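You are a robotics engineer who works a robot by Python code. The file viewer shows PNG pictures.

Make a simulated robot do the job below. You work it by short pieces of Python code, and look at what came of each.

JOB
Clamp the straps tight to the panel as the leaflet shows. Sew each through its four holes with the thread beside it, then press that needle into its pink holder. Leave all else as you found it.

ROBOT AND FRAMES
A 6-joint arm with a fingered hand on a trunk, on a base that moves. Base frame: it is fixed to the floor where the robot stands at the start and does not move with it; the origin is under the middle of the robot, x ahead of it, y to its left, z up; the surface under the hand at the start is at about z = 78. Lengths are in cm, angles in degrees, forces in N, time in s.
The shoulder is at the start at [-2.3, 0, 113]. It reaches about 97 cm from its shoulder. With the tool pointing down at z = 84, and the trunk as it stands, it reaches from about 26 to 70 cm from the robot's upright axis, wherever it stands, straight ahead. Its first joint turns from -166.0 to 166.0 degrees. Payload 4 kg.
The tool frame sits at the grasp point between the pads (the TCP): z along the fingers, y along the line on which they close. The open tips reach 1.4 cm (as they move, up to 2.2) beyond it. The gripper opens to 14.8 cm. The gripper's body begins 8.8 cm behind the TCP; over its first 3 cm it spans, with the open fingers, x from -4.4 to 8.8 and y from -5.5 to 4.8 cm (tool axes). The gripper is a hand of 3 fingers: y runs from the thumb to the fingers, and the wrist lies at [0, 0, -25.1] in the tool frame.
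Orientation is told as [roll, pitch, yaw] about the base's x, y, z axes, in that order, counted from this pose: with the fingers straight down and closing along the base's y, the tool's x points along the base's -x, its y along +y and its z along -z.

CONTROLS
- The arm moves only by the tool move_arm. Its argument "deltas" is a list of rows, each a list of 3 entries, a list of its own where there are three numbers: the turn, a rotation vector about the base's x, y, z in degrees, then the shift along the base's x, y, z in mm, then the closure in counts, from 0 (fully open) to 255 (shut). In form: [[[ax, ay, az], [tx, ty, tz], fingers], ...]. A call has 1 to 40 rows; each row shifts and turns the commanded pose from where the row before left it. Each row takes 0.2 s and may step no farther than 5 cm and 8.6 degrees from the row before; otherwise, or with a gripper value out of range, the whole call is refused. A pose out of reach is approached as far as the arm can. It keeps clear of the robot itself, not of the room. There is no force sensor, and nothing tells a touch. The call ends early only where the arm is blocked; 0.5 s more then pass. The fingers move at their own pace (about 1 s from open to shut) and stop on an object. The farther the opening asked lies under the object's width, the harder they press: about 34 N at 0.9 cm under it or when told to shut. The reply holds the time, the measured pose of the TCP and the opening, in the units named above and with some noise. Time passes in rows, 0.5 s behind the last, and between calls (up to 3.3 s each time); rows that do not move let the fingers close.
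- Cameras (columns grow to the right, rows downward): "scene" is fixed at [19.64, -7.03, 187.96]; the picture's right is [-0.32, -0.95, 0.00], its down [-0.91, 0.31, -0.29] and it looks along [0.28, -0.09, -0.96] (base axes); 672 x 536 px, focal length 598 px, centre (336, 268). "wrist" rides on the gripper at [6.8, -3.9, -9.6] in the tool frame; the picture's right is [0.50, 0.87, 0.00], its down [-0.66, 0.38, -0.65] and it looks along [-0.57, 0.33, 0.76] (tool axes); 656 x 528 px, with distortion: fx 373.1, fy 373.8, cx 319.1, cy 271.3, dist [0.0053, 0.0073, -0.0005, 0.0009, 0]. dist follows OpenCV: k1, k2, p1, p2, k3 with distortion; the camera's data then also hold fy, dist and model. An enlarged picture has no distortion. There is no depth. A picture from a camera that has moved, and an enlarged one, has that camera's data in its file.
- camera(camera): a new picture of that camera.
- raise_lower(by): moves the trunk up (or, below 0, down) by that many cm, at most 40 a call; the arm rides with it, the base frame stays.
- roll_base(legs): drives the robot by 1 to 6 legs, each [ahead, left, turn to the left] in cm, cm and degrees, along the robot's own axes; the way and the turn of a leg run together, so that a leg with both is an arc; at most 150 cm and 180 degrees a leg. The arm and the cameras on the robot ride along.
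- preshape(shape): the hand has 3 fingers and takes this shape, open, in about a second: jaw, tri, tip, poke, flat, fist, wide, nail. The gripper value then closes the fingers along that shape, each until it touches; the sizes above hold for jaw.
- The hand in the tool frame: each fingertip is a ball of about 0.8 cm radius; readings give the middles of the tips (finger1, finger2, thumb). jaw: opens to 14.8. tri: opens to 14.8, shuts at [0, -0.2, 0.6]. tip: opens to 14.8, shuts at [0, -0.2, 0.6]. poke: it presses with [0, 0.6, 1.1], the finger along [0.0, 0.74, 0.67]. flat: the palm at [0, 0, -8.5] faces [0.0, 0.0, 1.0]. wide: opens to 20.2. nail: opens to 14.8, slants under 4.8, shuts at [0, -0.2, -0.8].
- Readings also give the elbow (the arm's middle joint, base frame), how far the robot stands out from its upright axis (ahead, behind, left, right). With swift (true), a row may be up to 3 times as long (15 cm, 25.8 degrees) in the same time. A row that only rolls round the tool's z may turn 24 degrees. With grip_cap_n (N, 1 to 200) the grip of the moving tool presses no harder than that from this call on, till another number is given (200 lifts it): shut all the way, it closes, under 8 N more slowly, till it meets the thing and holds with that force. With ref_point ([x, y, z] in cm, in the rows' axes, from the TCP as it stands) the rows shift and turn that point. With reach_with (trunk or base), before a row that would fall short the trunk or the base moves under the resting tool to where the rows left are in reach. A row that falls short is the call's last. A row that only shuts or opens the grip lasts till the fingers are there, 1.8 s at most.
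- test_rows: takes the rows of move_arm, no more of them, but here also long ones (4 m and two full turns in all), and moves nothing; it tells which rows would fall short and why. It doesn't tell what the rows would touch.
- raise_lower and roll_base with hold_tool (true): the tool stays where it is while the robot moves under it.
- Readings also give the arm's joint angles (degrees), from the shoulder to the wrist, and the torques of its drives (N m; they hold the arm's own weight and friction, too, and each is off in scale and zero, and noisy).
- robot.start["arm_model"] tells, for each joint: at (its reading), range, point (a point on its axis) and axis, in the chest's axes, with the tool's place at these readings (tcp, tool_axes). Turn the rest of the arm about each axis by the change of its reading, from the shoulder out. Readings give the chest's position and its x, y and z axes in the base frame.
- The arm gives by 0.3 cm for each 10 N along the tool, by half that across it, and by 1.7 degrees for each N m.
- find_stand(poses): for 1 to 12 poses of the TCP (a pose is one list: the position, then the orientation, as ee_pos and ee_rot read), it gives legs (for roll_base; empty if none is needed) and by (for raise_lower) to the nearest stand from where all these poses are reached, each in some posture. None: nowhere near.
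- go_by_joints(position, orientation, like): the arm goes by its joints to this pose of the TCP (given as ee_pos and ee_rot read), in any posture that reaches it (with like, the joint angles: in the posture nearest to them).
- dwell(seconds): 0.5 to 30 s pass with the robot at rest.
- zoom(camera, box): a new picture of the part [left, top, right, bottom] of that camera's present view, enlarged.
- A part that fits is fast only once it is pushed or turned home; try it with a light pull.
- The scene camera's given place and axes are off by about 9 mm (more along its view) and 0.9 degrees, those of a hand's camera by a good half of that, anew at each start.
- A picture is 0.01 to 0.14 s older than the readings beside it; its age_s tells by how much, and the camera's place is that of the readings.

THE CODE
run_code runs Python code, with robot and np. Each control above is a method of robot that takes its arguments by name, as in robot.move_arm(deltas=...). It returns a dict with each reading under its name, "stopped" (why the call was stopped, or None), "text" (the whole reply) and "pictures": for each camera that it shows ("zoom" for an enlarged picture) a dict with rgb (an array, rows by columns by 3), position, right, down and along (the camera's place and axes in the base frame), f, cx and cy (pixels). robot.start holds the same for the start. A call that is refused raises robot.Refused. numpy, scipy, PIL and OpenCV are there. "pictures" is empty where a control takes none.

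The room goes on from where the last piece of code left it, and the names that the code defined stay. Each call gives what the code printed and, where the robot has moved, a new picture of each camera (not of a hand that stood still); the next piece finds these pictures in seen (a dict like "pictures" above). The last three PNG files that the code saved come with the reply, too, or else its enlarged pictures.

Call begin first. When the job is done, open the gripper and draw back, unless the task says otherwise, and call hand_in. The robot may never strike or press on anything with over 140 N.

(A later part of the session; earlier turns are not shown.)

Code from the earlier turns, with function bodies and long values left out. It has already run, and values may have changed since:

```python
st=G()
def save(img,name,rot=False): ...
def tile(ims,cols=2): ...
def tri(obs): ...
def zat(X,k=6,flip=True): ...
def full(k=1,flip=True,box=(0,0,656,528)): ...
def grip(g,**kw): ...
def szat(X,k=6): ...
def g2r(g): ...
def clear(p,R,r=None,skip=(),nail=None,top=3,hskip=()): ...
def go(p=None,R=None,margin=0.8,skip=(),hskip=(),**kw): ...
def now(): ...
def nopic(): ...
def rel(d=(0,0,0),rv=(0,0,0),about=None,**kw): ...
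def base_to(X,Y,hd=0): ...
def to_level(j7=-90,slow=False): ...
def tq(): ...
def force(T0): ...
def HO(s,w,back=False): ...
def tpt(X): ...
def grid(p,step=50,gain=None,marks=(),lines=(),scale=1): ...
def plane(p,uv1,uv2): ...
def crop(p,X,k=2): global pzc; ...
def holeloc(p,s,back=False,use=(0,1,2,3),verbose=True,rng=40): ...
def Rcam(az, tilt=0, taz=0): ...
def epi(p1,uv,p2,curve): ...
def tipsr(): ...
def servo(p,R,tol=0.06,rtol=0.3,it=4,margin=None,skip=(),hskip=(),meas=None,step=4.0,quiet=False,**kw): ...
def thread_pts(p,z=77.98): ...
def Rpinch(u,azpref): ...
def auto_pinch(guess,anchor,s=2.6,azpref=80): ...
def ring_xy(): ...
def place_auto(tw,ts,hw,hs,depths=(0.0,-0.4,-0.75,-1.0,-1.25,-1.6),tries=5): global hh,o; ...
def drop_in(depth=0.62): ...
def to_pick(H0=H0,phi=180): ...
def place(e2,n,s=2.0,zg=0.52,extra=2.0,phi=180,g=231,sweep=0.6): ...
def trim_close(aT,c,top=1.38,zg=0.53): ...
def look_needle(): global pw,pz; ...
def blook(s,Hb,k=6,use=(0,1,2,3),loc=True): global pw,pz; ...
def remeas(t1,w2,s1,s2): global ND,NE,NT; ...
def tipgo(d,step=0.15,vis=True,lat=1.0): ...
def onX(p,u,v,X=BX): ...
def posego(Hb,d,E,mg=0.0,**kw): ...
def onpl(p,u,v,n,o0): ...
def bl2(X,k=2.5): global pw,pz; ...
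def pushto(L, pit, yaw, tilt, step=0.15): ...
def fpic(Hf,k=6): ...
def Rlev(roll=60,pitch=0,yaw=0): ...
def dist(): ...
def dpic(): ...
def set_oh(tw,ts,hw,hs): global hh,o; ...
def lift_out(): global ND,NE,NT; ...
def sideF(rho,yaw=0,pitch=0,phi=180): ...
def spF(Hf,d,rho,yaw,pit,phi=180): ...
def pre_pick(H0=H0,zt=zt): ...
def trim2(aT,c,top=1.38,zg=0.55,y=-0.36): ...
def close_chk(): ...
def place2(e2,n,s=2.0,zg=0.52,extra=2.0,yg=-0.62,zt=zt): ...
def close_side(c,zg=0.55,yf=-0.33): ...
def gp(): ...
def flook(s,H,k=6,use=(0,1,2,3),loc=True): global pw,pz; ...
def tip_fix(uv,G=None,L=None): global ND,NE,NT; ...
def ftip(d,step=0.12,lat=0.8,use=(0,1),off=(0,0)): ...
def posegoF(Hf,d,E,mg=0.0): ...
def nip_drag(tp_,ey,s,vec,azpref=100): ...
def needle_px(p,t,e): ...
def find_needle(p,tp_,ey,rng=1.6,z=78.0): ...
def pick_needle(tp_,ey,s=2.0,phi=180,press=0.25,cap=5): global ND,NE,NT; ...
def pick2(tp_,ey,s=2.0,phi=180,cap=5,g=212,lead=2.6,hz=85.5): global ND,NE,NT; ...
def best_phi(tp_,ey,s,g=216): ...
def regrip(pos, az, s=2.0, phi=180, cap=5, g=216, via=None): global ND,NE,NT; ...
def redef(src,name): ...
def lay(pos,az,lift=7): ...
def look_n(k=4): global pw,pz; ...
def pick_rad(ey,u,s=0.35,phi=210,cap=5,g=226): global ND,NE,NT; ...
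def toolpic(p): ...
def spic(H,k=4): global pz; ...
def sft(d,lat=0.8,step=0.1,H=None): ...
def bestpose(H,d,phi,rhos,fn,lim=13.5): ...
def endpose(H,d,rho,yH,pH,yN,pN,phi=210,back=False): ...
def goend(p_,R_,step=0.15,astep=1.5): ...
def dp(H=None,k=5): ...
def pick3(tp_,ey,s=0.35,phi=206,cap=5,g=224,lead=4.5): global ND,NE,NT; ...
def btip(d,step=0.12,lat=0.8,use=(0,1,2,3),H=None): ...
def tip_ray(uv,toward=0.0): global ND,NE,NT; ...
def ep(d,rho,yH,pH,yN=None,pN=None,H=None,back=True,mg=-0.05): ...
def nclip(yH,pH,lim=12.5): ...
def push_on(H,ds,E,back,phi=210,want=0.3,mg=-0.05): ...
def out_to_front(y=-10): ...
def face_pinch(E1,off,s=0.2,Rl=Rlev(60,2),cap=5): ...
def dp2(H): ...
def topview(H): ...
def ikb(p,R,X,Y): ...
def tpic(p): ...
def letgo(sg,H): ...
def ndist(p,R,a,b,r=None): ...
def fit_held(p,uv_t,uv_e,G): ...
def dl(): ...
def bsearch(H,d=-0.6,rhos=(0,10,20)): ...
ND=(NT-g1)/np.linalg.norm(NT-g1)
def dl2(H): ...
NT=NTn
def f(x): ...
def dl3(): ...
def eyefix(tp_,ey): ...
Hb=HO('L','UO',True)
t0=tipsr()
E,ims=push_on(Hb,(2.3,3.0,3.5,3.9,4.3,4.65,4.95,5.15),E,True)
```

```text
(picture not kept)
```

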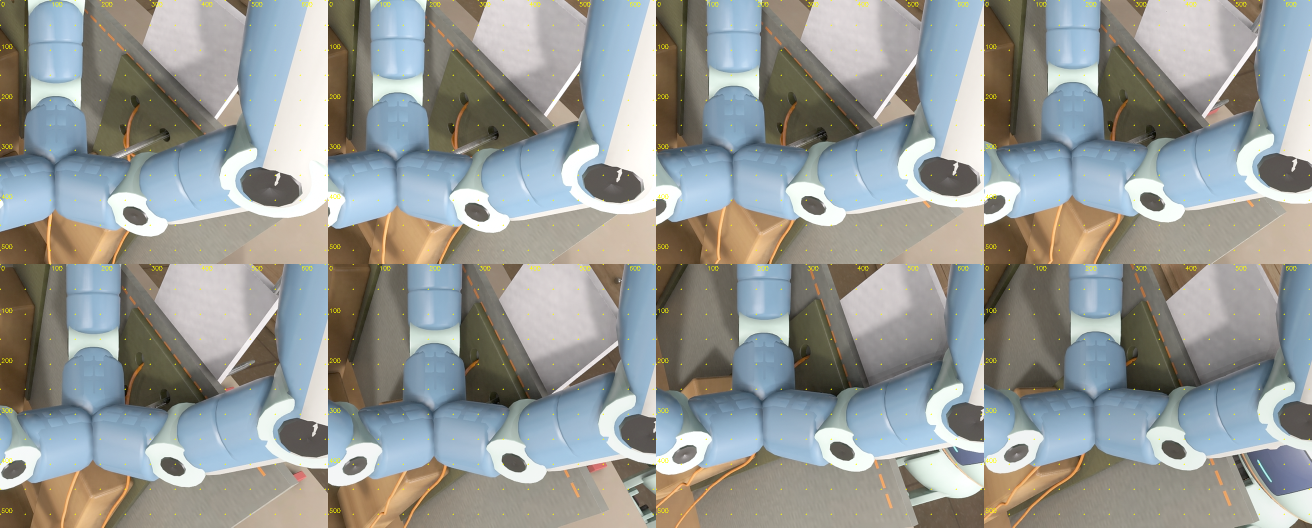

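```python
ims=letgo(-1,Hb); rel([0.5,0,1.5],step=0.7); go([68.5,3,105],Rcam(60,10,0),margin=0.0,quiet=True,step=1.5); now(); a3=grid(zat(Hb+[1,0,-3],1.5),gain=1.5)
go([68.5,16,106],Rcam(60,5,0),margin=0.0,quiet=True,step=2); go([58,16,108],Rcam(75,0,0),quiet=True); go([50,8,110],Rcam(90,5,180),quiet=True)
base_to(-8,-9.8); now(); to_level(60); Rl=Rlev(60,3)
go([56,2.5,97],Rl,quiet=True); now(); print(st.last['joint angles']); X=np.array([62.5,3.6,95]); pw=zat(X,2); pz=szat(np.array([61.5,3.5,92]),6); nopic(); save(tile([grid(pw,gain=1.3),grid(pz,gain=1.3),a3]),'a.png')
```

```text
base [-7.57 -9.99  0.  ] 2.7799999999999976 None
t 9483.0 W [ 36.63  -7.78 101.21] [   9.8   11.6 -136. ] w 1.52 J [0, 5, 119, 0, 33, 49]
t 9485.9 W [48.25 -7.56 99.4 ] [ 78.8  59.7 -97.1] w 1.52 J [0, 32, 135, 0, -80, 60]
[-13.8, 42.2, 0.0, 115.8, 17.0, -74.6, 54.0]
at 9488 s; pictures: scene, wrist, z.png, a.png
```

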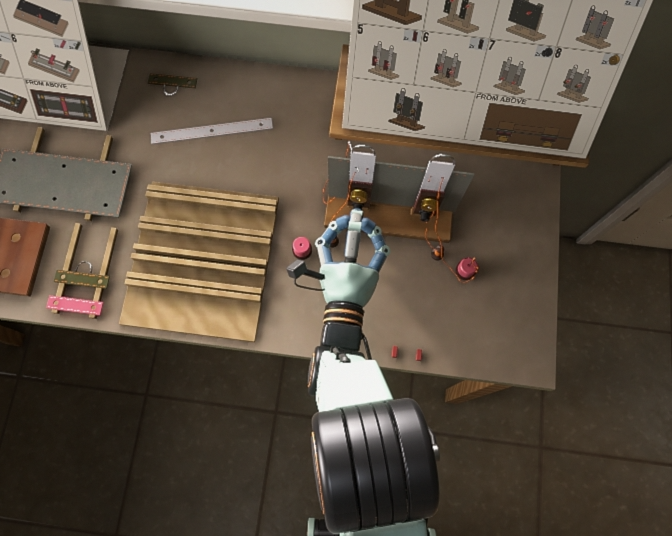

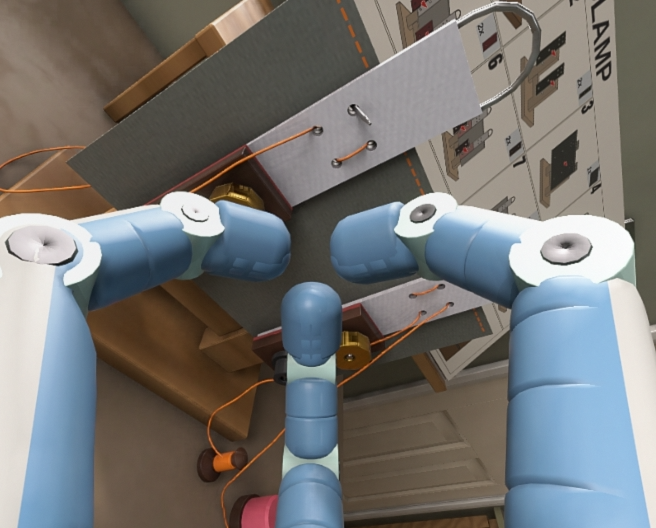

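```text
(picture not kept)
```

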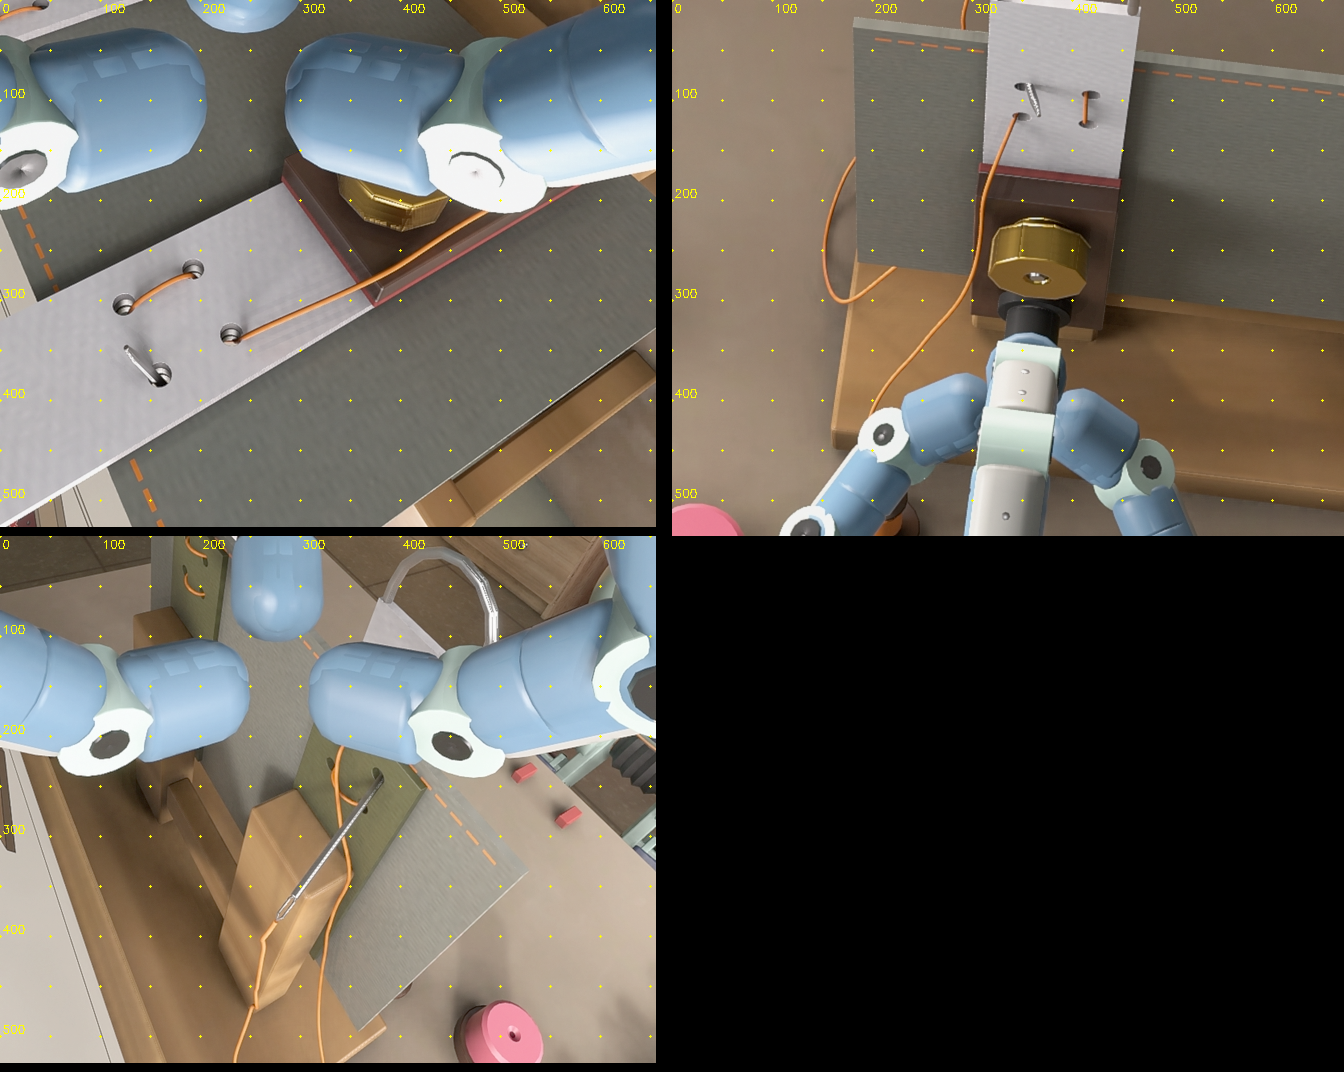

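```python
Hf=HO('L','UO'); q=holeloc(pw,'L',False,use=(1,2,3)); offw=q['tp']-pw['tp']
tp1,er=tri([(q,127,347),(pz,367,113)]); print(tp1,er,offw); ax=tp1-(Hf+[0.0,-0.05,0.05]); L1=np.linalg.norm(ax); ax/=L1; print(ax,L1)
c=tp1-ax*((62.85-tp1[0])/-ax[0]); Rl=Rlev(60,5,3); tg=c-Rl@np.array([0,0,-0.55])-offw; tg[0]=63.4-offw[0]; print(c,tg,clear(tg,Rl,r=g2r(229)))
go(tg-[2.6,0,0],Rl,quiet=True,step=2,margin=0.3); servo(tg-[1.2,0,0],Rl,it=1,step=0.6); a0=grid(zat(c,4),gain=1.2,marks=[tp1-offw,c-offw]); servo(tg,Rl,it=1,step=0.3); a1=grid(zat(c,4),gain=1.2,marks=[tp1-offw,c-offw,tpt([0,0,-0.55])]); a2=grid(crop(szat(c,6),c,3),gain=1.2); nopic(); save(tile([a0,a1,a2]),'a.png')
```

```text
holeloc [0.019 0.014 0.14 ] score 0.091 (5, -3)
[62.652  3.097 99.834] [0.002, 0.002] [0.019 0.014 0.14 ]
[-0.846 -0.398  0.355] 1.1556401742602718
[62.85   3.19  99.751] [63.381  3.204 99.563] [(-0.3, 'SL', 'f1tip'), (0.03, 'PJ', 'f1tip'), (0.44, 'GL', 'f1tip')]
servo 1 at [62.22  3.01 99.54] err [-0.03  0.19  0.02] [ 0.04 -0.04 -0.32] w 1.52
servo 1 at [63.35  3.47 99.54] err [ 0.03 -0.26  0.02] [0.07 0.1  0.22] w 1.52
at 9493 s; pictures: scene, wrist, z.png, a.png
```

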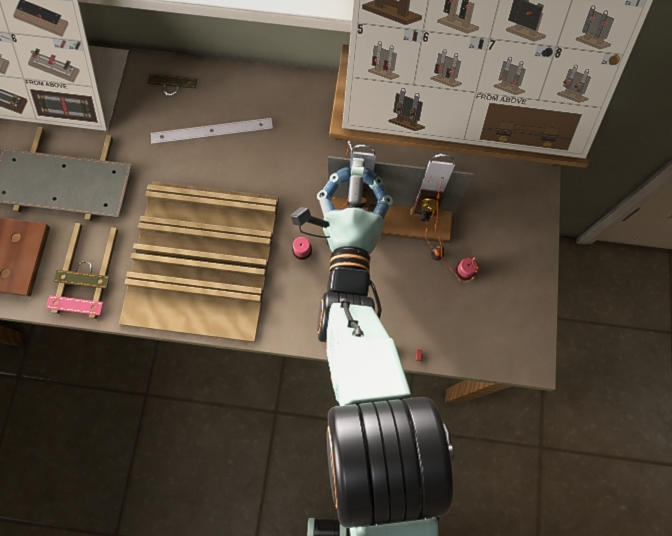

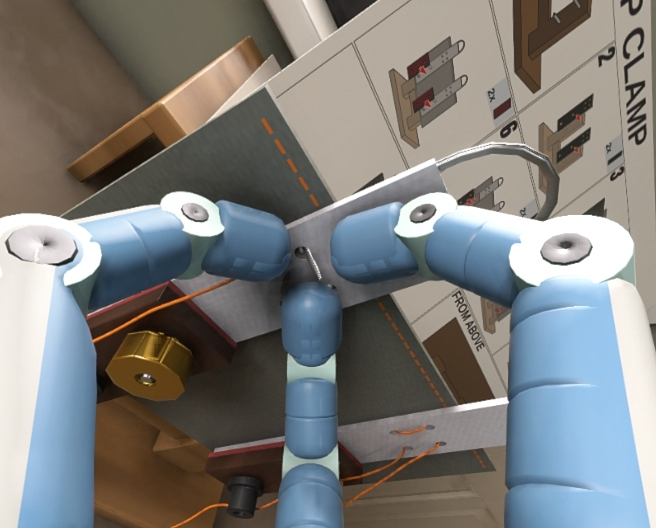

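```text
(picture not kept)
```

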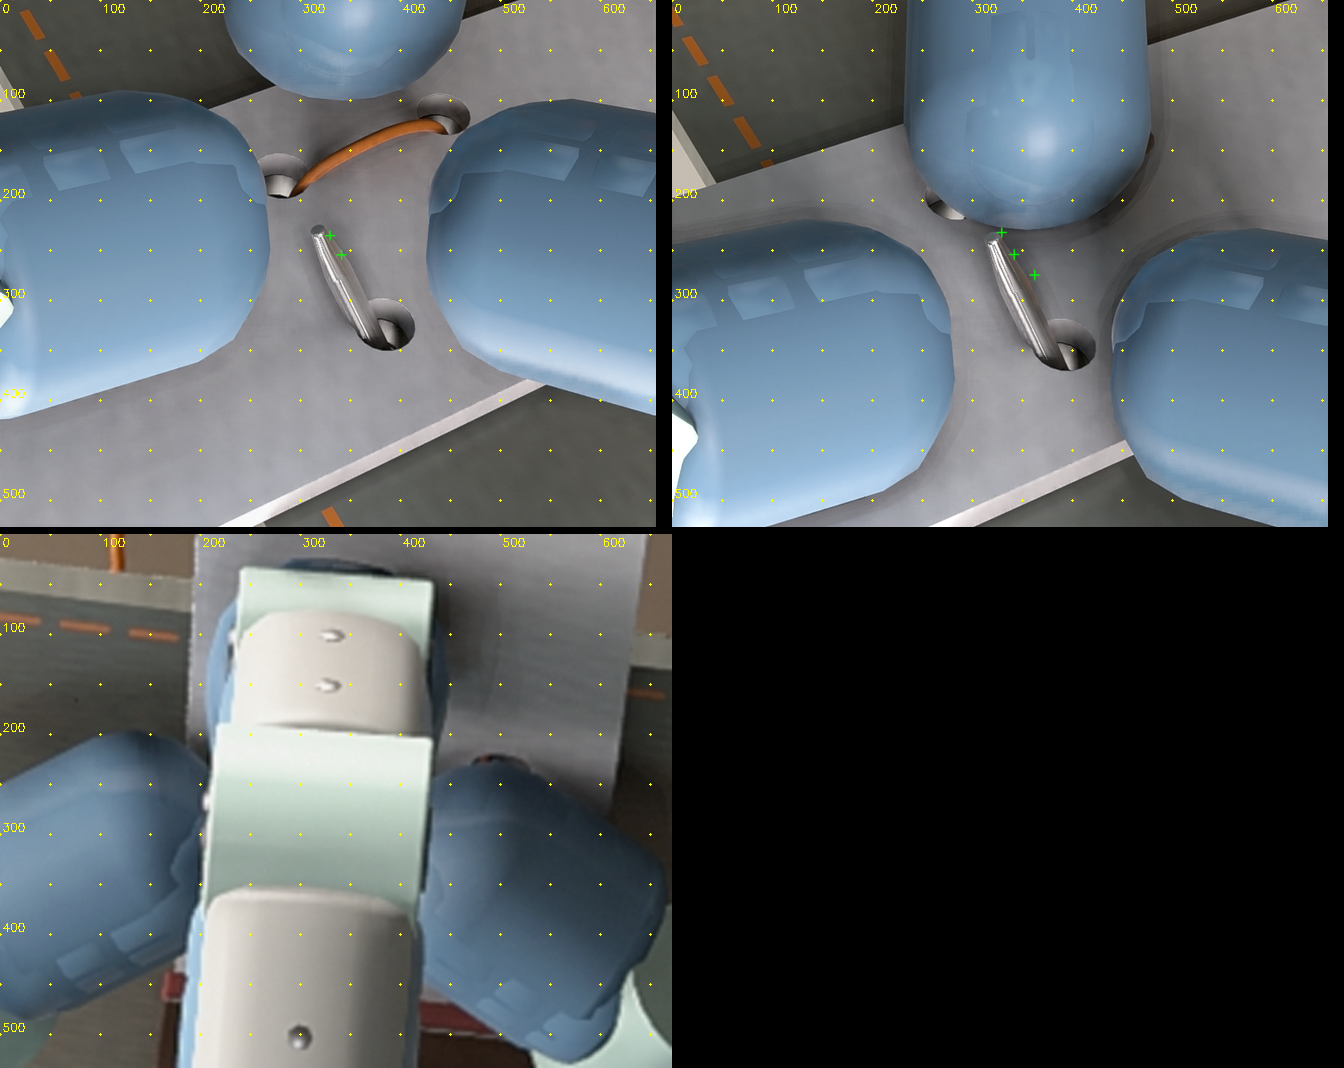

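```python
rel([0.08,-0.05,-0.05],step=0.1); grip(255,grip_cap_n=5); robot.dwell(seconds=0.6); now(); print(tipsr(),st.tp.round(2)); a0=grid(zat(c,3),gain=1.2)
rel([-1.6,0,0],step=0.15); now(); print(tipsr(),st.tp.round(2)); a1=grid(zat(c,3),gain=1.2); a2=grid(crop(szat(c,6),c,2),gain=1.2); nopic(); save(tile([a0,a1,a2]),'a.png')
```

```text
([0.7, 0.72, 0.63], [-0.76, -0.96, -0.84]) [63.38  3.4  99.45]
([0.7, 0.7, 0.63], [-0.76, -0.86, -0.84]) [62.02  3.16 99.39]
at 9500 s; pictures: scene, wrist, z.png, a.png
```

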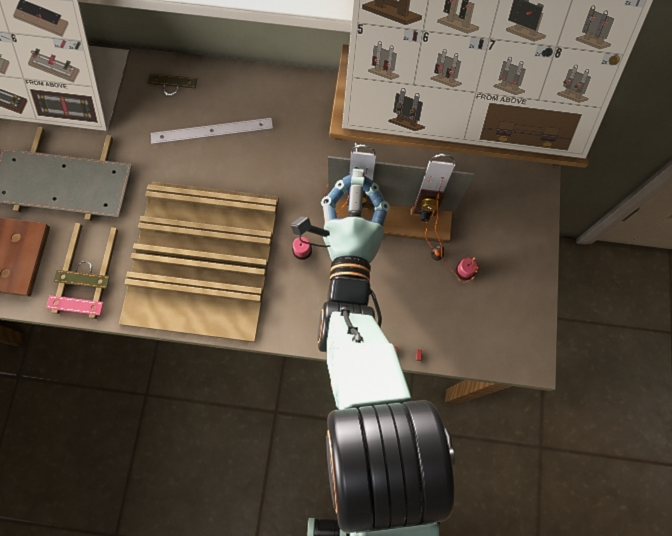

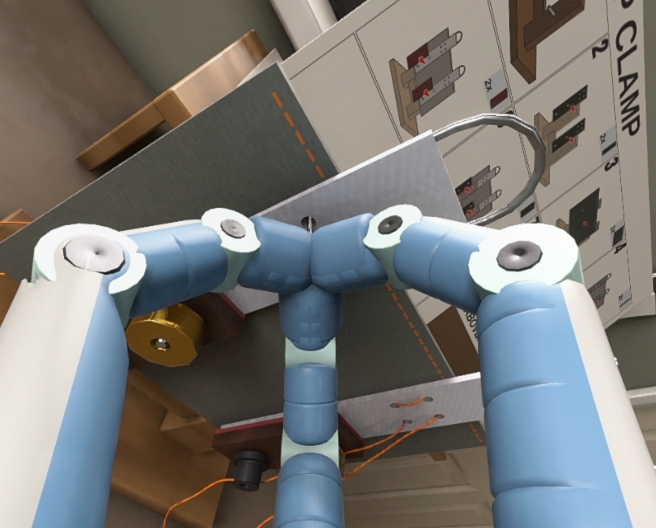

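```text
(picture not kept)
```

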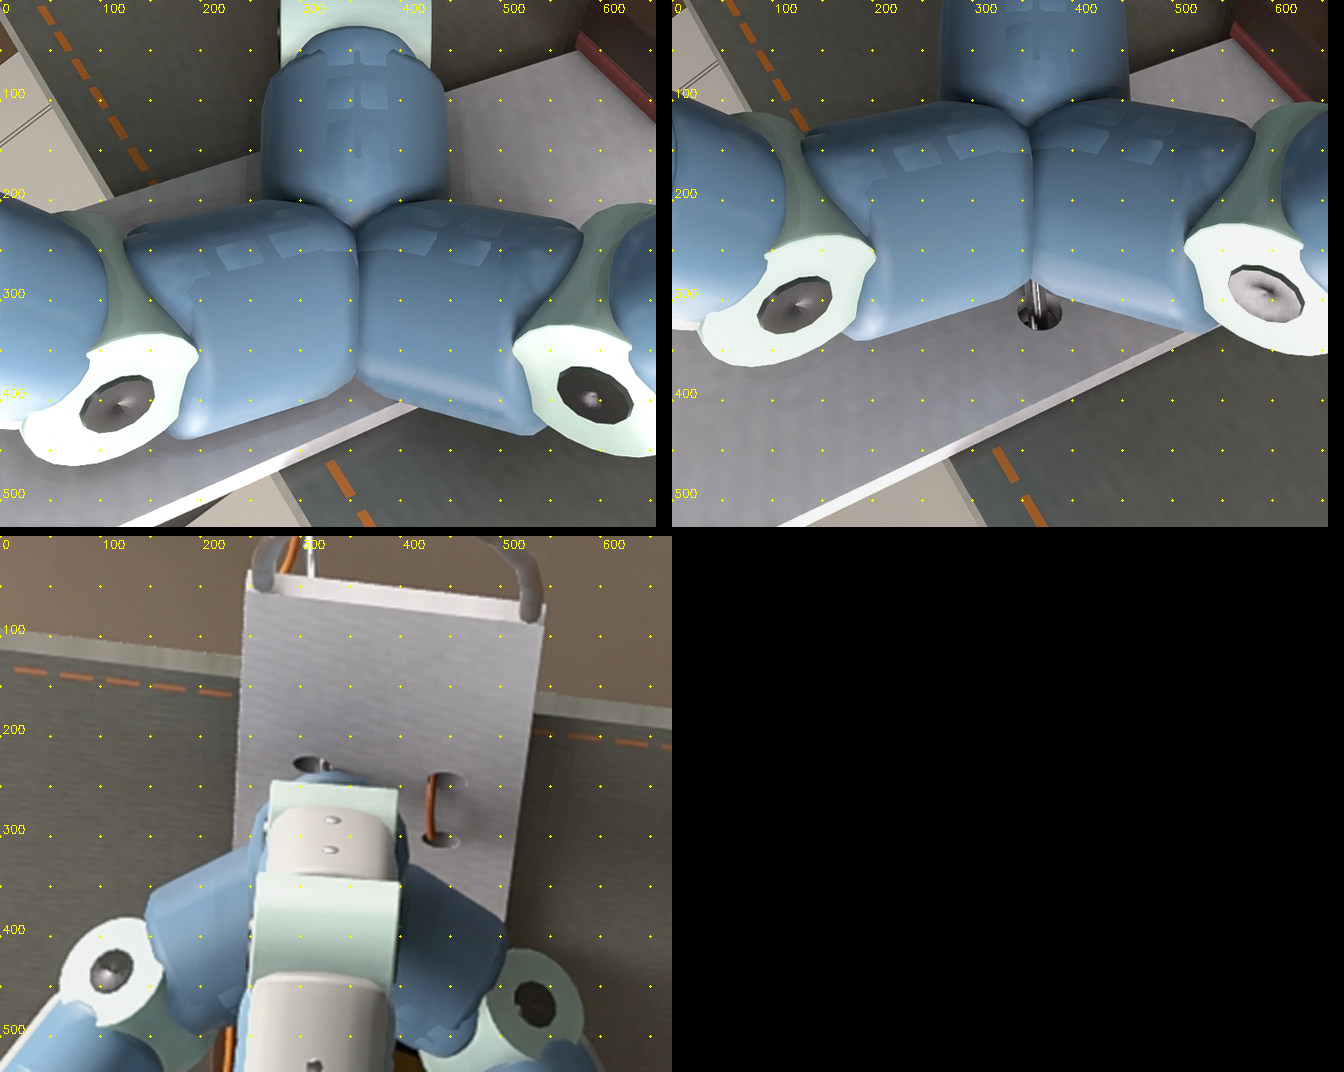

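```python
ims=[]
for x_ in (60.3,58.6,57.6,56.8):
    e=np.array([x_,3.52,99.3])-st.tp; e[1:]*=0.6; rel(e,step=0.15); now(); print(st.tp.round(2),tipsr()); ims.append(np.vstack([grid(zat(Hf+[-1,0,0],3),gain=1.2)[100:430,160:490],grid(crop(szat(Hf,6),Hf+[-2,0,0],2),gain=1.2)[100:430,170:500]]))
nopic(); save(tile(ims,4),'a.png')
```

```text
[60.15  3.56 99.43] ([0.7, 0.74, 0.63], [-0.76, -0.83, -0.84])
[58.62  3.38 99.24] ([0.7, 0.74, 0.63], [-0.76, -0.83, -0.84])
[57.54  3.62 99.29] ([0.7, 0.74, 0.63], [-0.76, -0.83, -0.84])
[57.03  3.5  99.3 ] ([0.7, 0.74, 0.63], [-0.76, -0.83, -0.84])
at 9511 s; pictures: scene, wrist, z.png, a.png
```

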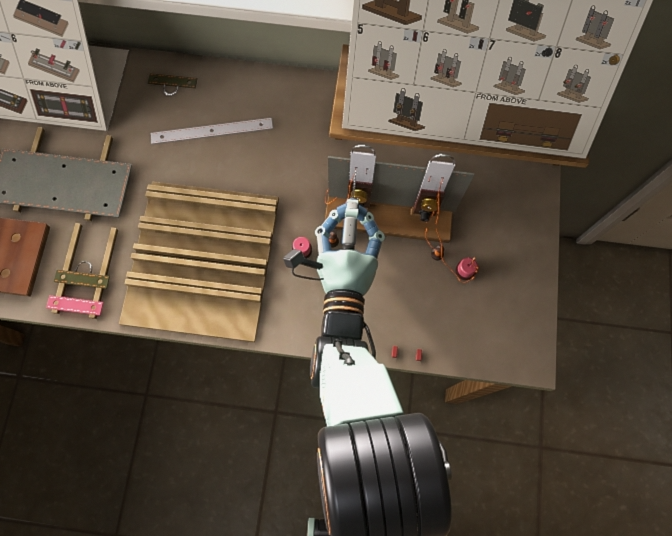

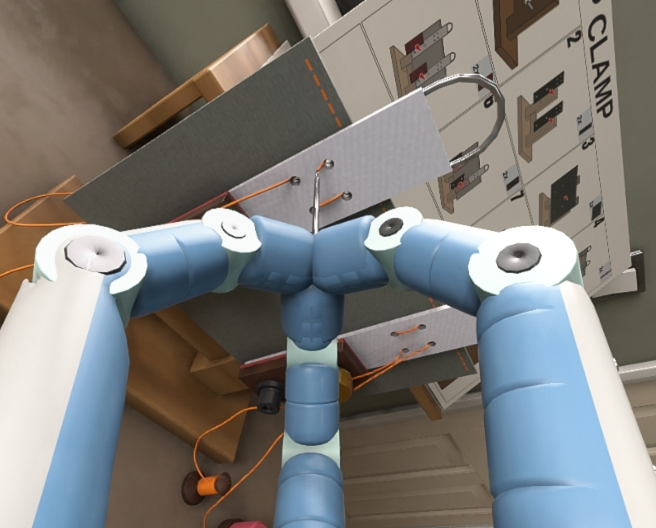

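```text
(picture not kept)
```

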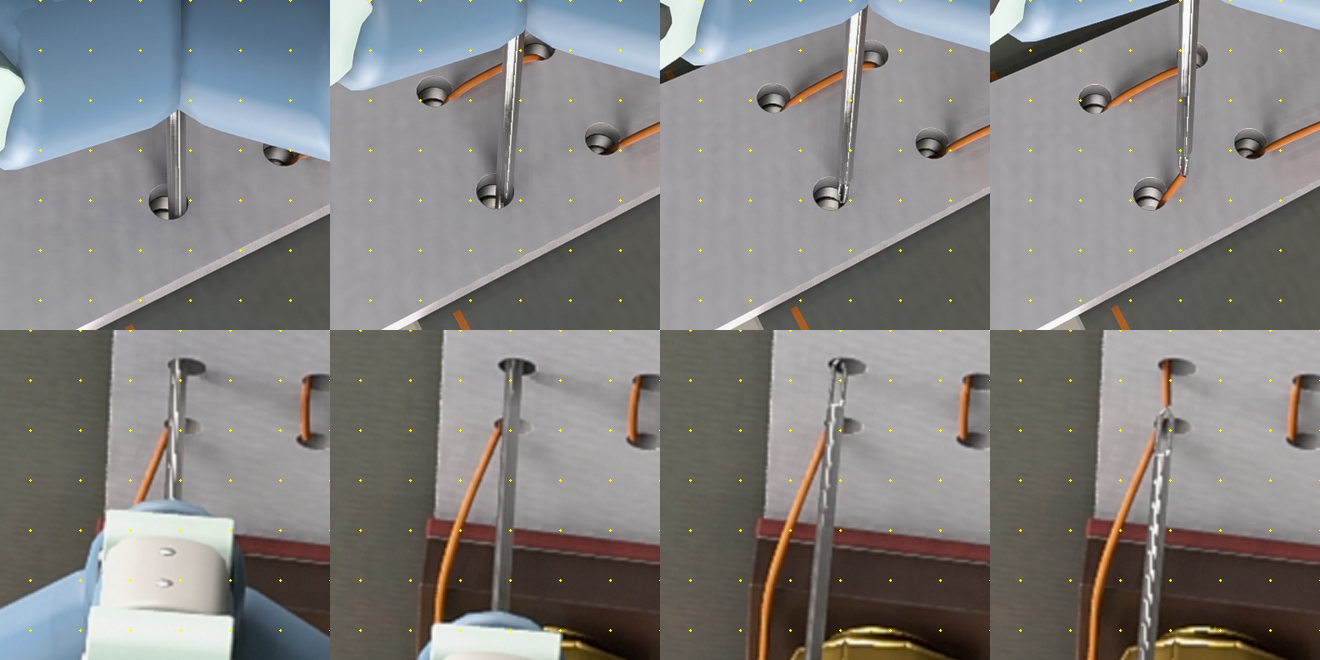

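```python
C_=np.array([63.35,3.55,99.1])
for th in (12,24,35,45,53):
    P_=C_+6.3*np.array([-np.cos(np.radians(th)),0,-np.sin(np.radians(th))])+[0,-0.6*th/53,0]; print(clear(P_,Rl,top=1)[0]); go(P_,Rl,quiet=True,step=0.25,margin=0.2)
now(); print(tipsr()); a0=grid(zat(Hf+[-1.5,0,-2],2),gain=1.2); grip(240,grip_cap_n=3); robot.dwell(seconds=1); grip(228); rel([-2.0,0,0.3],step=0.4); go([58.5,3.3,98.5],Rlev(60,3),quiet=True,step=1); now()
X=np.array([62.6,3.4,97]); pw=zat(X,3); pz=crop(szat(X,6),X,2); nopic(); save(tile([grid(pw,gain=1.2),grid(pz,gain=1.2),a0]),'a.png')
```

```text
(4.47, 'nutL', 'f2tip')
(3.48, 'nutL', 'f2tip')
(2.5, 'nutL', 'f2tip')
(1.62, 'nutL', 'f2tip')
(0.94, 'nutL', 'f2tip')
([1.01, 0.7, 0.66], [-0.95, -0.97, -0.87])
at 9526 s; pictures: scene, wrist, z.png, a.png
```

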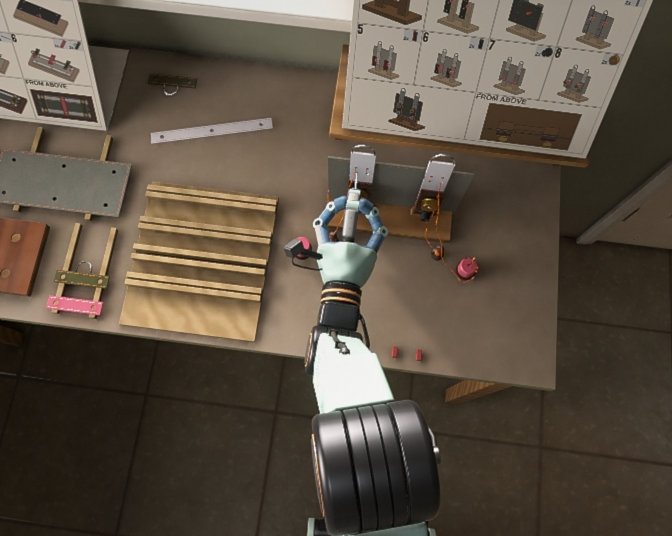

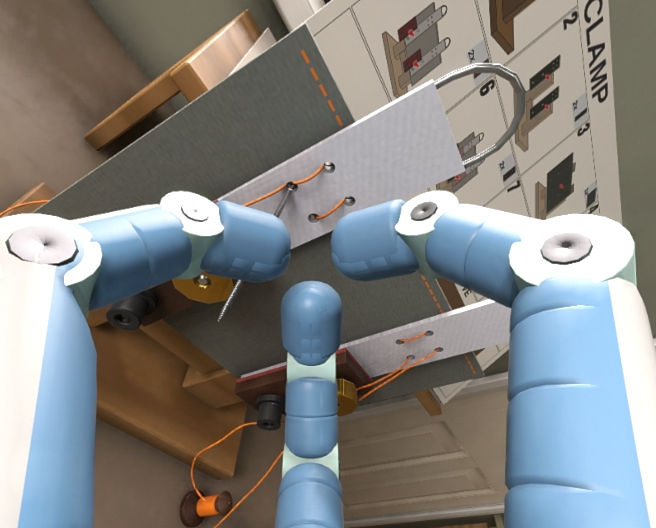

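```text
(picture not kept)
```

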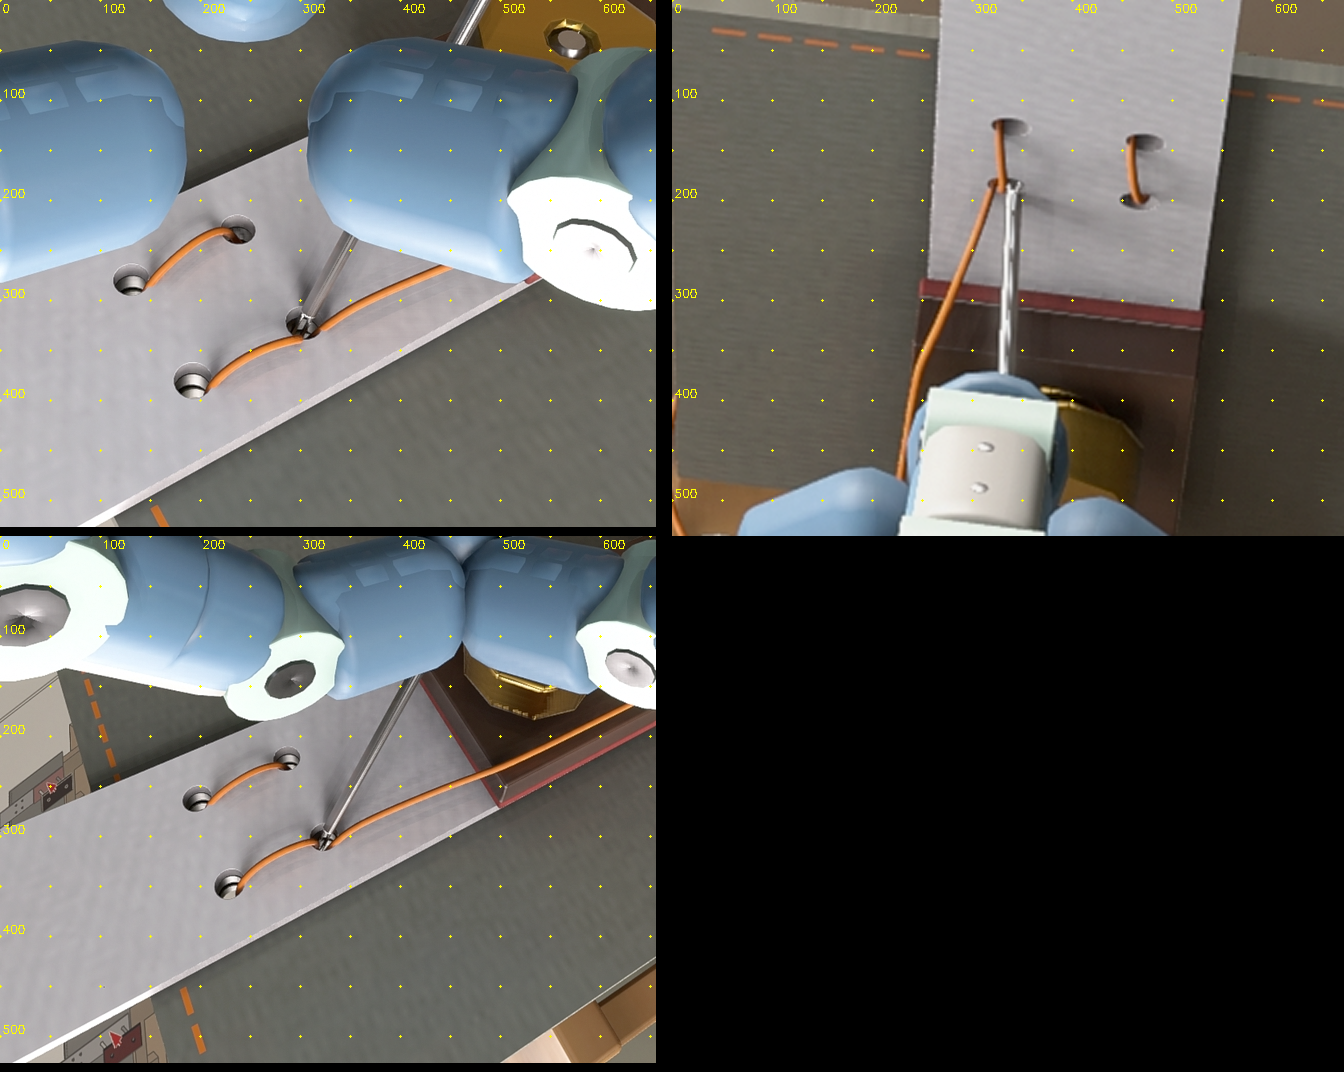

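```python
q=holeloc(pw,'L',False,use=(0,1,3)); offw=q['tp']-pw['tp']
cm=epi(q,(255,350),pz,[(328,122),(329,150),(331,185)]); print(cm)
S1,er=tri([(q,305,320),(pz,341,186)]); n=np.cross(plane(q,(305,320),(475,15)),plane(pz,(341,186),(334,368))); n/=np.linalg.norm(n); n*=-np.sign(n[2]); print(S1,er,n)
Rl=Rlev(60,2); tg=np.array([63.52,cm[0][1]-0.03,98.6])-offw; print([ndist(tg+offw-[k,0,0],Rl,S1,S1+6.3*n,r=g2r(232)) for k in (0,0.5,1,2,3)])
grip(232,grip_cap_n=5); servo(tg-[1.0,0,0],Rl,it=2,step=0.5,quiet=True); T0=tq(); d=tg-st.tp; rel(d*[1,0.5,0.5],step=0.2); now(); print(st.tp+offw,force(T0).round(1),tipsr()); nopic(); save(grid(zat(cm[0],4),gain=1.2,marks=[cm[0]-offw,tpt([0,0,-0.2])]),'a.png')
```

```text
holeloc [0.037 0.008 0.181] score 0.088 (11, -6)
(array([63.547,  3.667, 98.418]), [0.001, 0.001])
[63.635  3.523 97.502] [0.045, 0.045] [-0.906 -0.086 -0.415]
[(np.float64(0.33), 'f2tip'), (np.float64(0.4), 'f2tip'), (np.float64(0.49), 'f2tip'), (np.float64(0.73), 'f2tip'), (np.float64(1.04), 'f2tip')]
[63.428  3.635 98.519] [ 0.1 -0.3  0.2] ([1.48, 1.37, 1.35], [-0.79, -0.8, -0.74])
at 9536 s; pictures: scene, wrist, z.png, a.png
```

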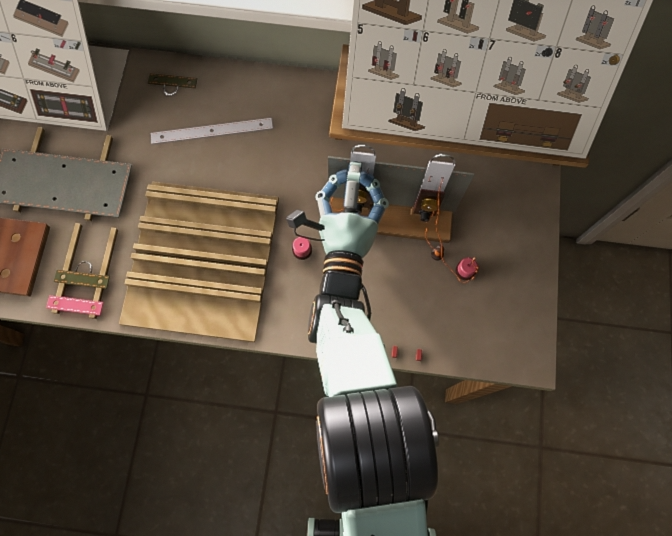

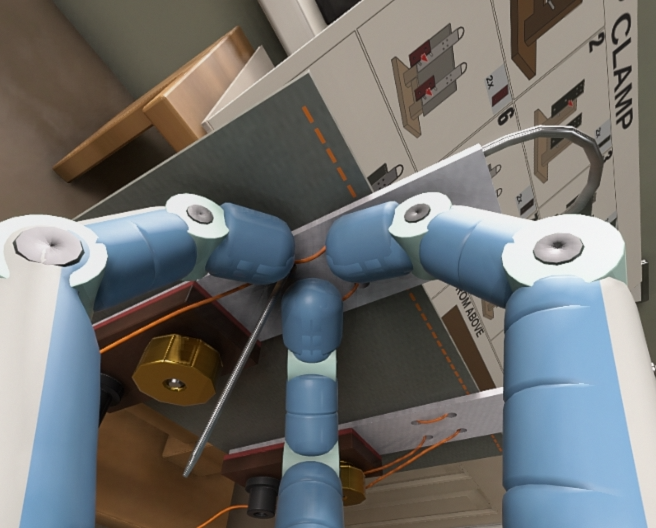

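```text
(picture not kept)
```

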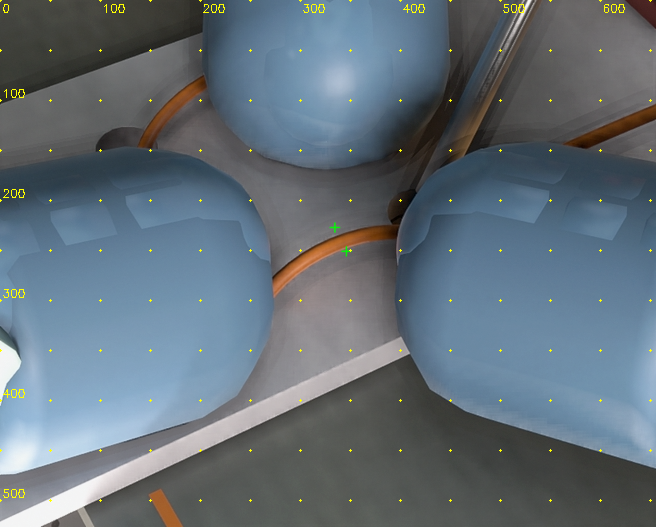

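```python
rel([0.18,0,0],step=0.09); now(); print(st.tp+offw,force(T0).round(1)); grip(255,grip_cap_n=5); robot.dwell(seconds=0.6); now(); print(tipsr()); a0=grid(full(),gain=1.2)
rel([-1.2,0,0.1],step=0.15); now(); a1=grid(full(),gain=1.2); rel([-1.8,0,0.5],step=0.2); robot.dwell(seconds=0.7); now(); print(tipsr(),st.tp); a2=grid(full(),gain=1.2); a3=grid(szat(np.array([61,3,95]),6),gain=1.2); nopic(); save(tile([a0,a1,a2,a3]),'a.png')
```

```text
[63.606  3.564 98.574] [ 1.4  0.3 -0.6]
([0.73, 0.65, 0.57], [-0.66, -0.54, -0.55])
([0.73, 0.65, 0.57], [-0.66, -0.54, -0.55]) [60.646  3.666 99.027]
at 9547 s; pictures: scene, wrist, z.png, a.png
```

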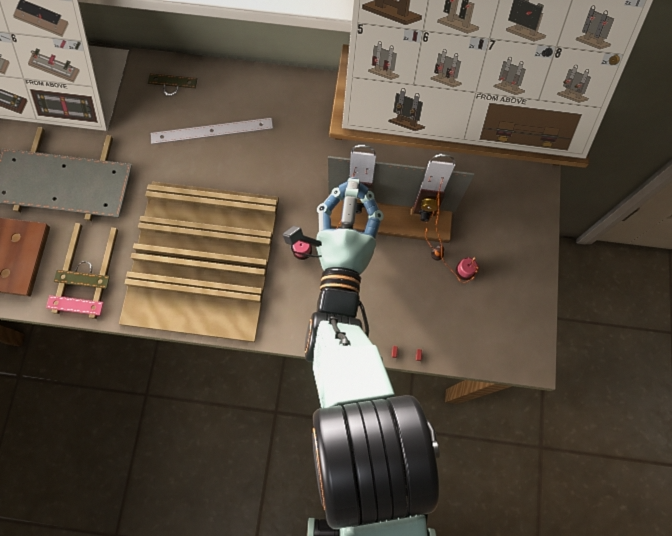

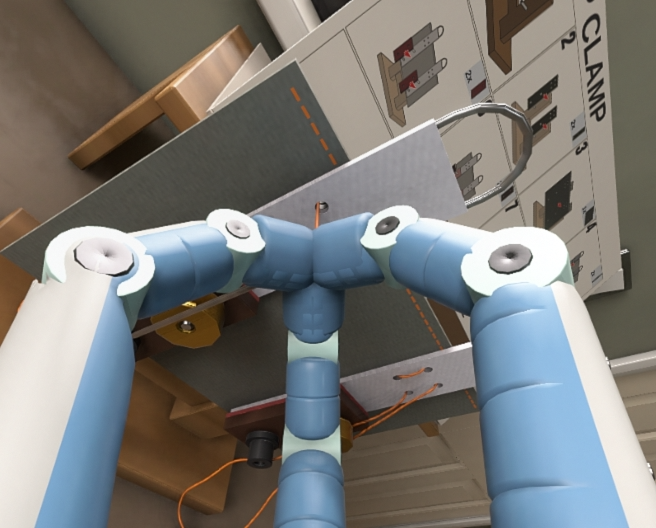

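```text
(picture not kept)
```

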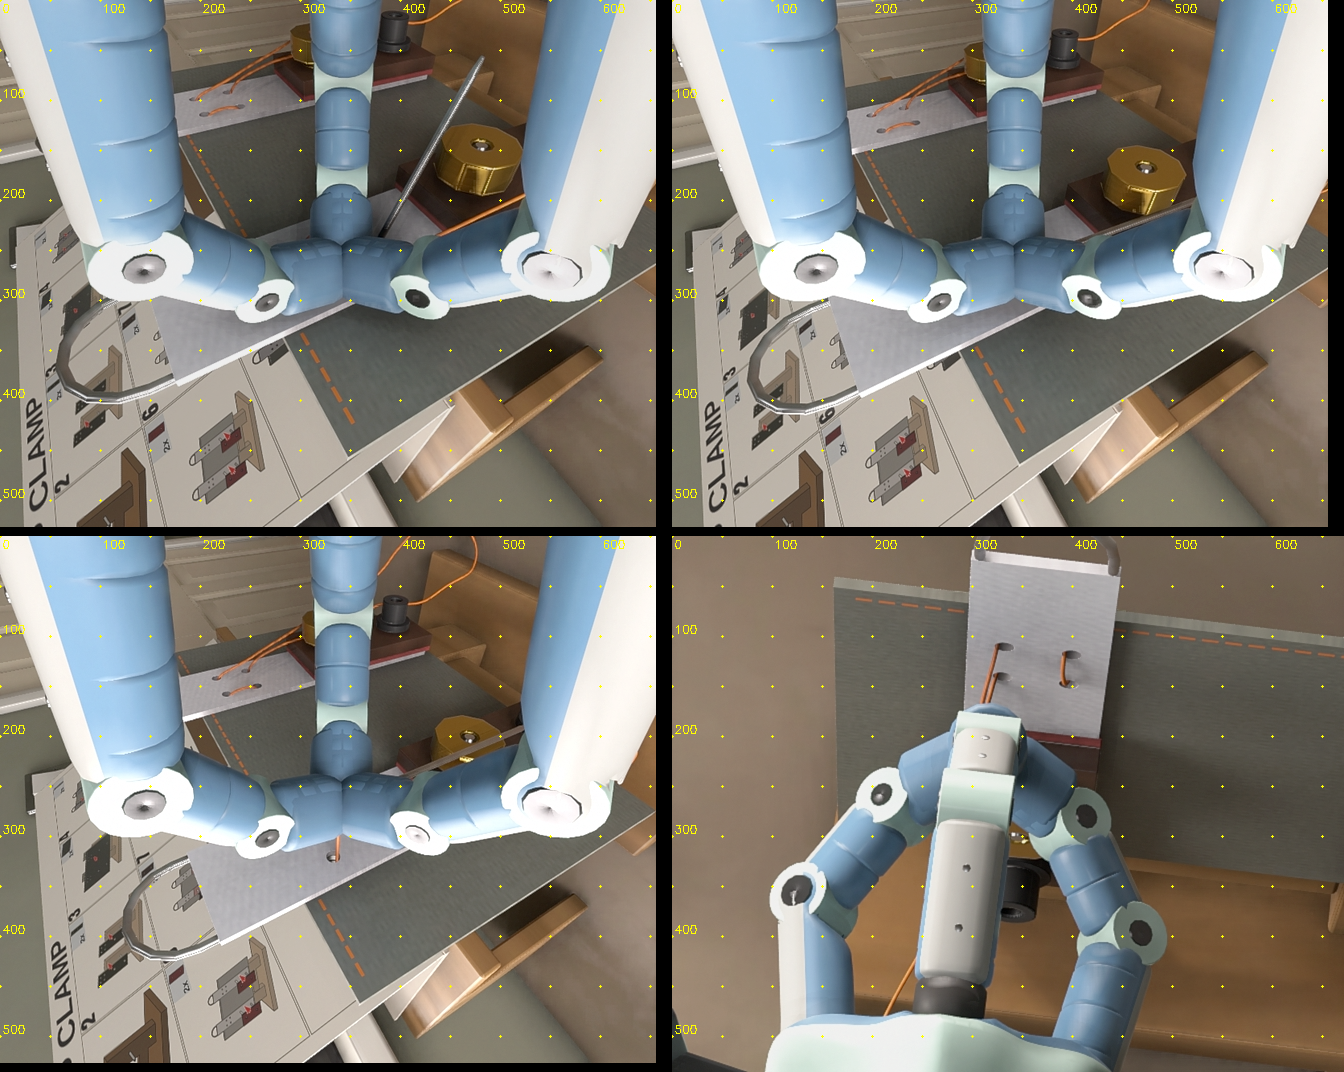

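```python
Hf=HO('L','UO'); go([55,0.5,101],quiet=True,step=0.5); ims=[dl2(Hf)]
for P_ in ([48,-4,110],[45,-5,121]):
    go(P_,quiet=True,step=0.8); ims.append(dl2(Hf))
nopic(); save(tile(ims,4),'a.png')
```

```text
drawn 9.7 ([0.73, 0.65, 0.57], [-0.66, -0.54, -0.55])
drawn 20.7 ([0.73, 0.65, 0.57], [-0.66, -0.54, -0.55])
drawn 30.1 ([0.73, 0.65, 0.57], [-0.66, -0.54, -0.55])
at 9559 s; pictures: scene, wrist, z.png, a.png
```

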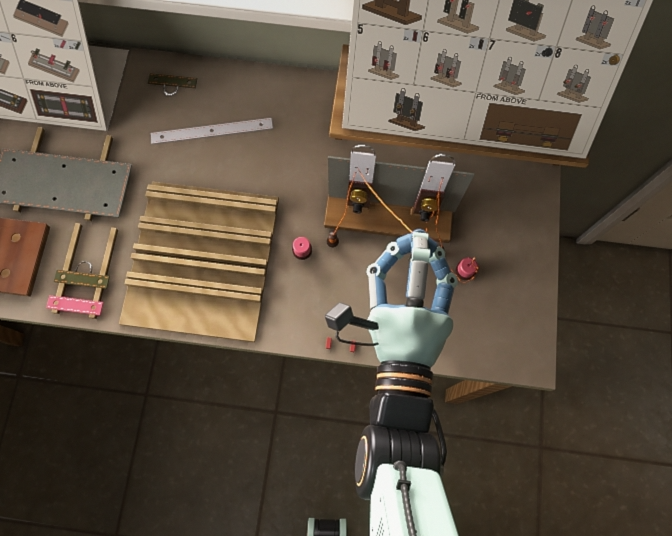

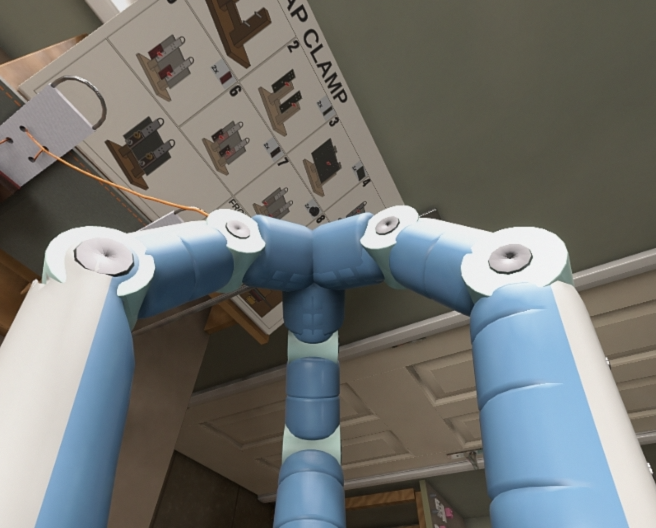

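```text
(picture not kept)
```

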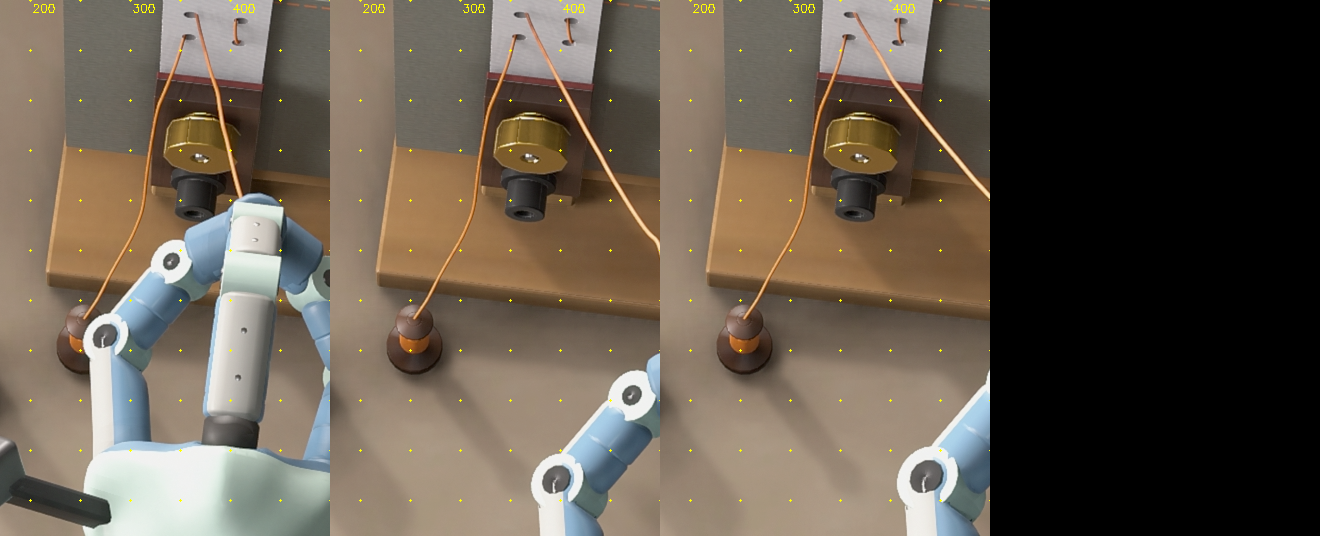

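```python
def dl4():
    now(); print('drawn %.1f'%np.linalg.norm(tpt([0,0,-0.3])-Hf),tipsr()); return np.vstack([grid(szat(np.array([59,2,90]),4),gain=1.3)[:,170:500],grid(full(),gain=1.2)[250:528,326:656]])
ims=[]
for P_ in ([43.5,-5,126],[43,-5,128.3],[42.5,-5,129.8]):
    go(P_,Rlev(60,15),quiet=True,step=0.4); ims.append(dl4())
nopic(); save(tile(ims,4),'a.png')
```

```text
drawn 34.7 ([0.73, 0.65, 0.57], [-0.66, -0.54, -0.55])
drawn 36.9 ([0.73, 0.65, 0.57], [-0.66, -0.54, -0.55])
drawn 38.4 ([0.73, 0.65, 0.57], [-0.66, -0.54, -0.55])
at 9567 s; pictures: scene, wrist, z.png, a.png
```

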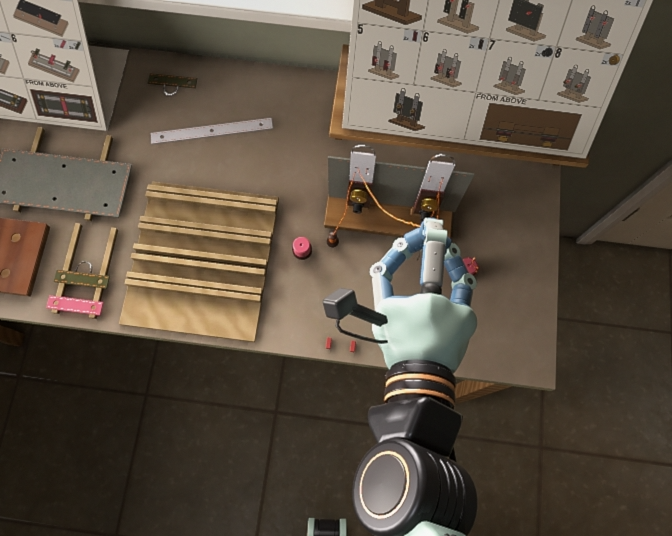

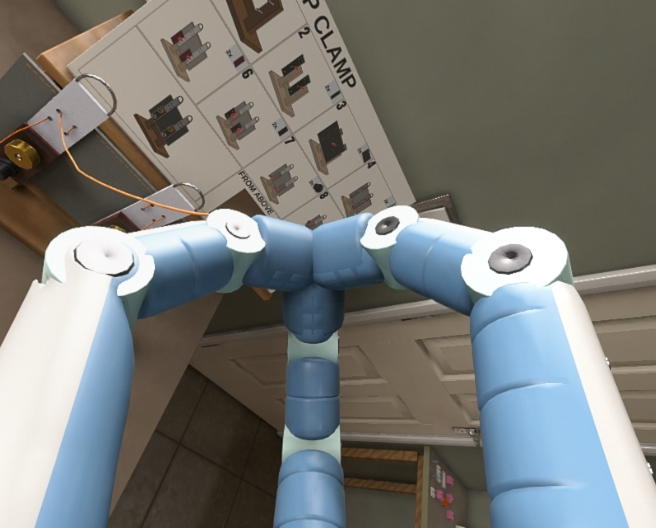

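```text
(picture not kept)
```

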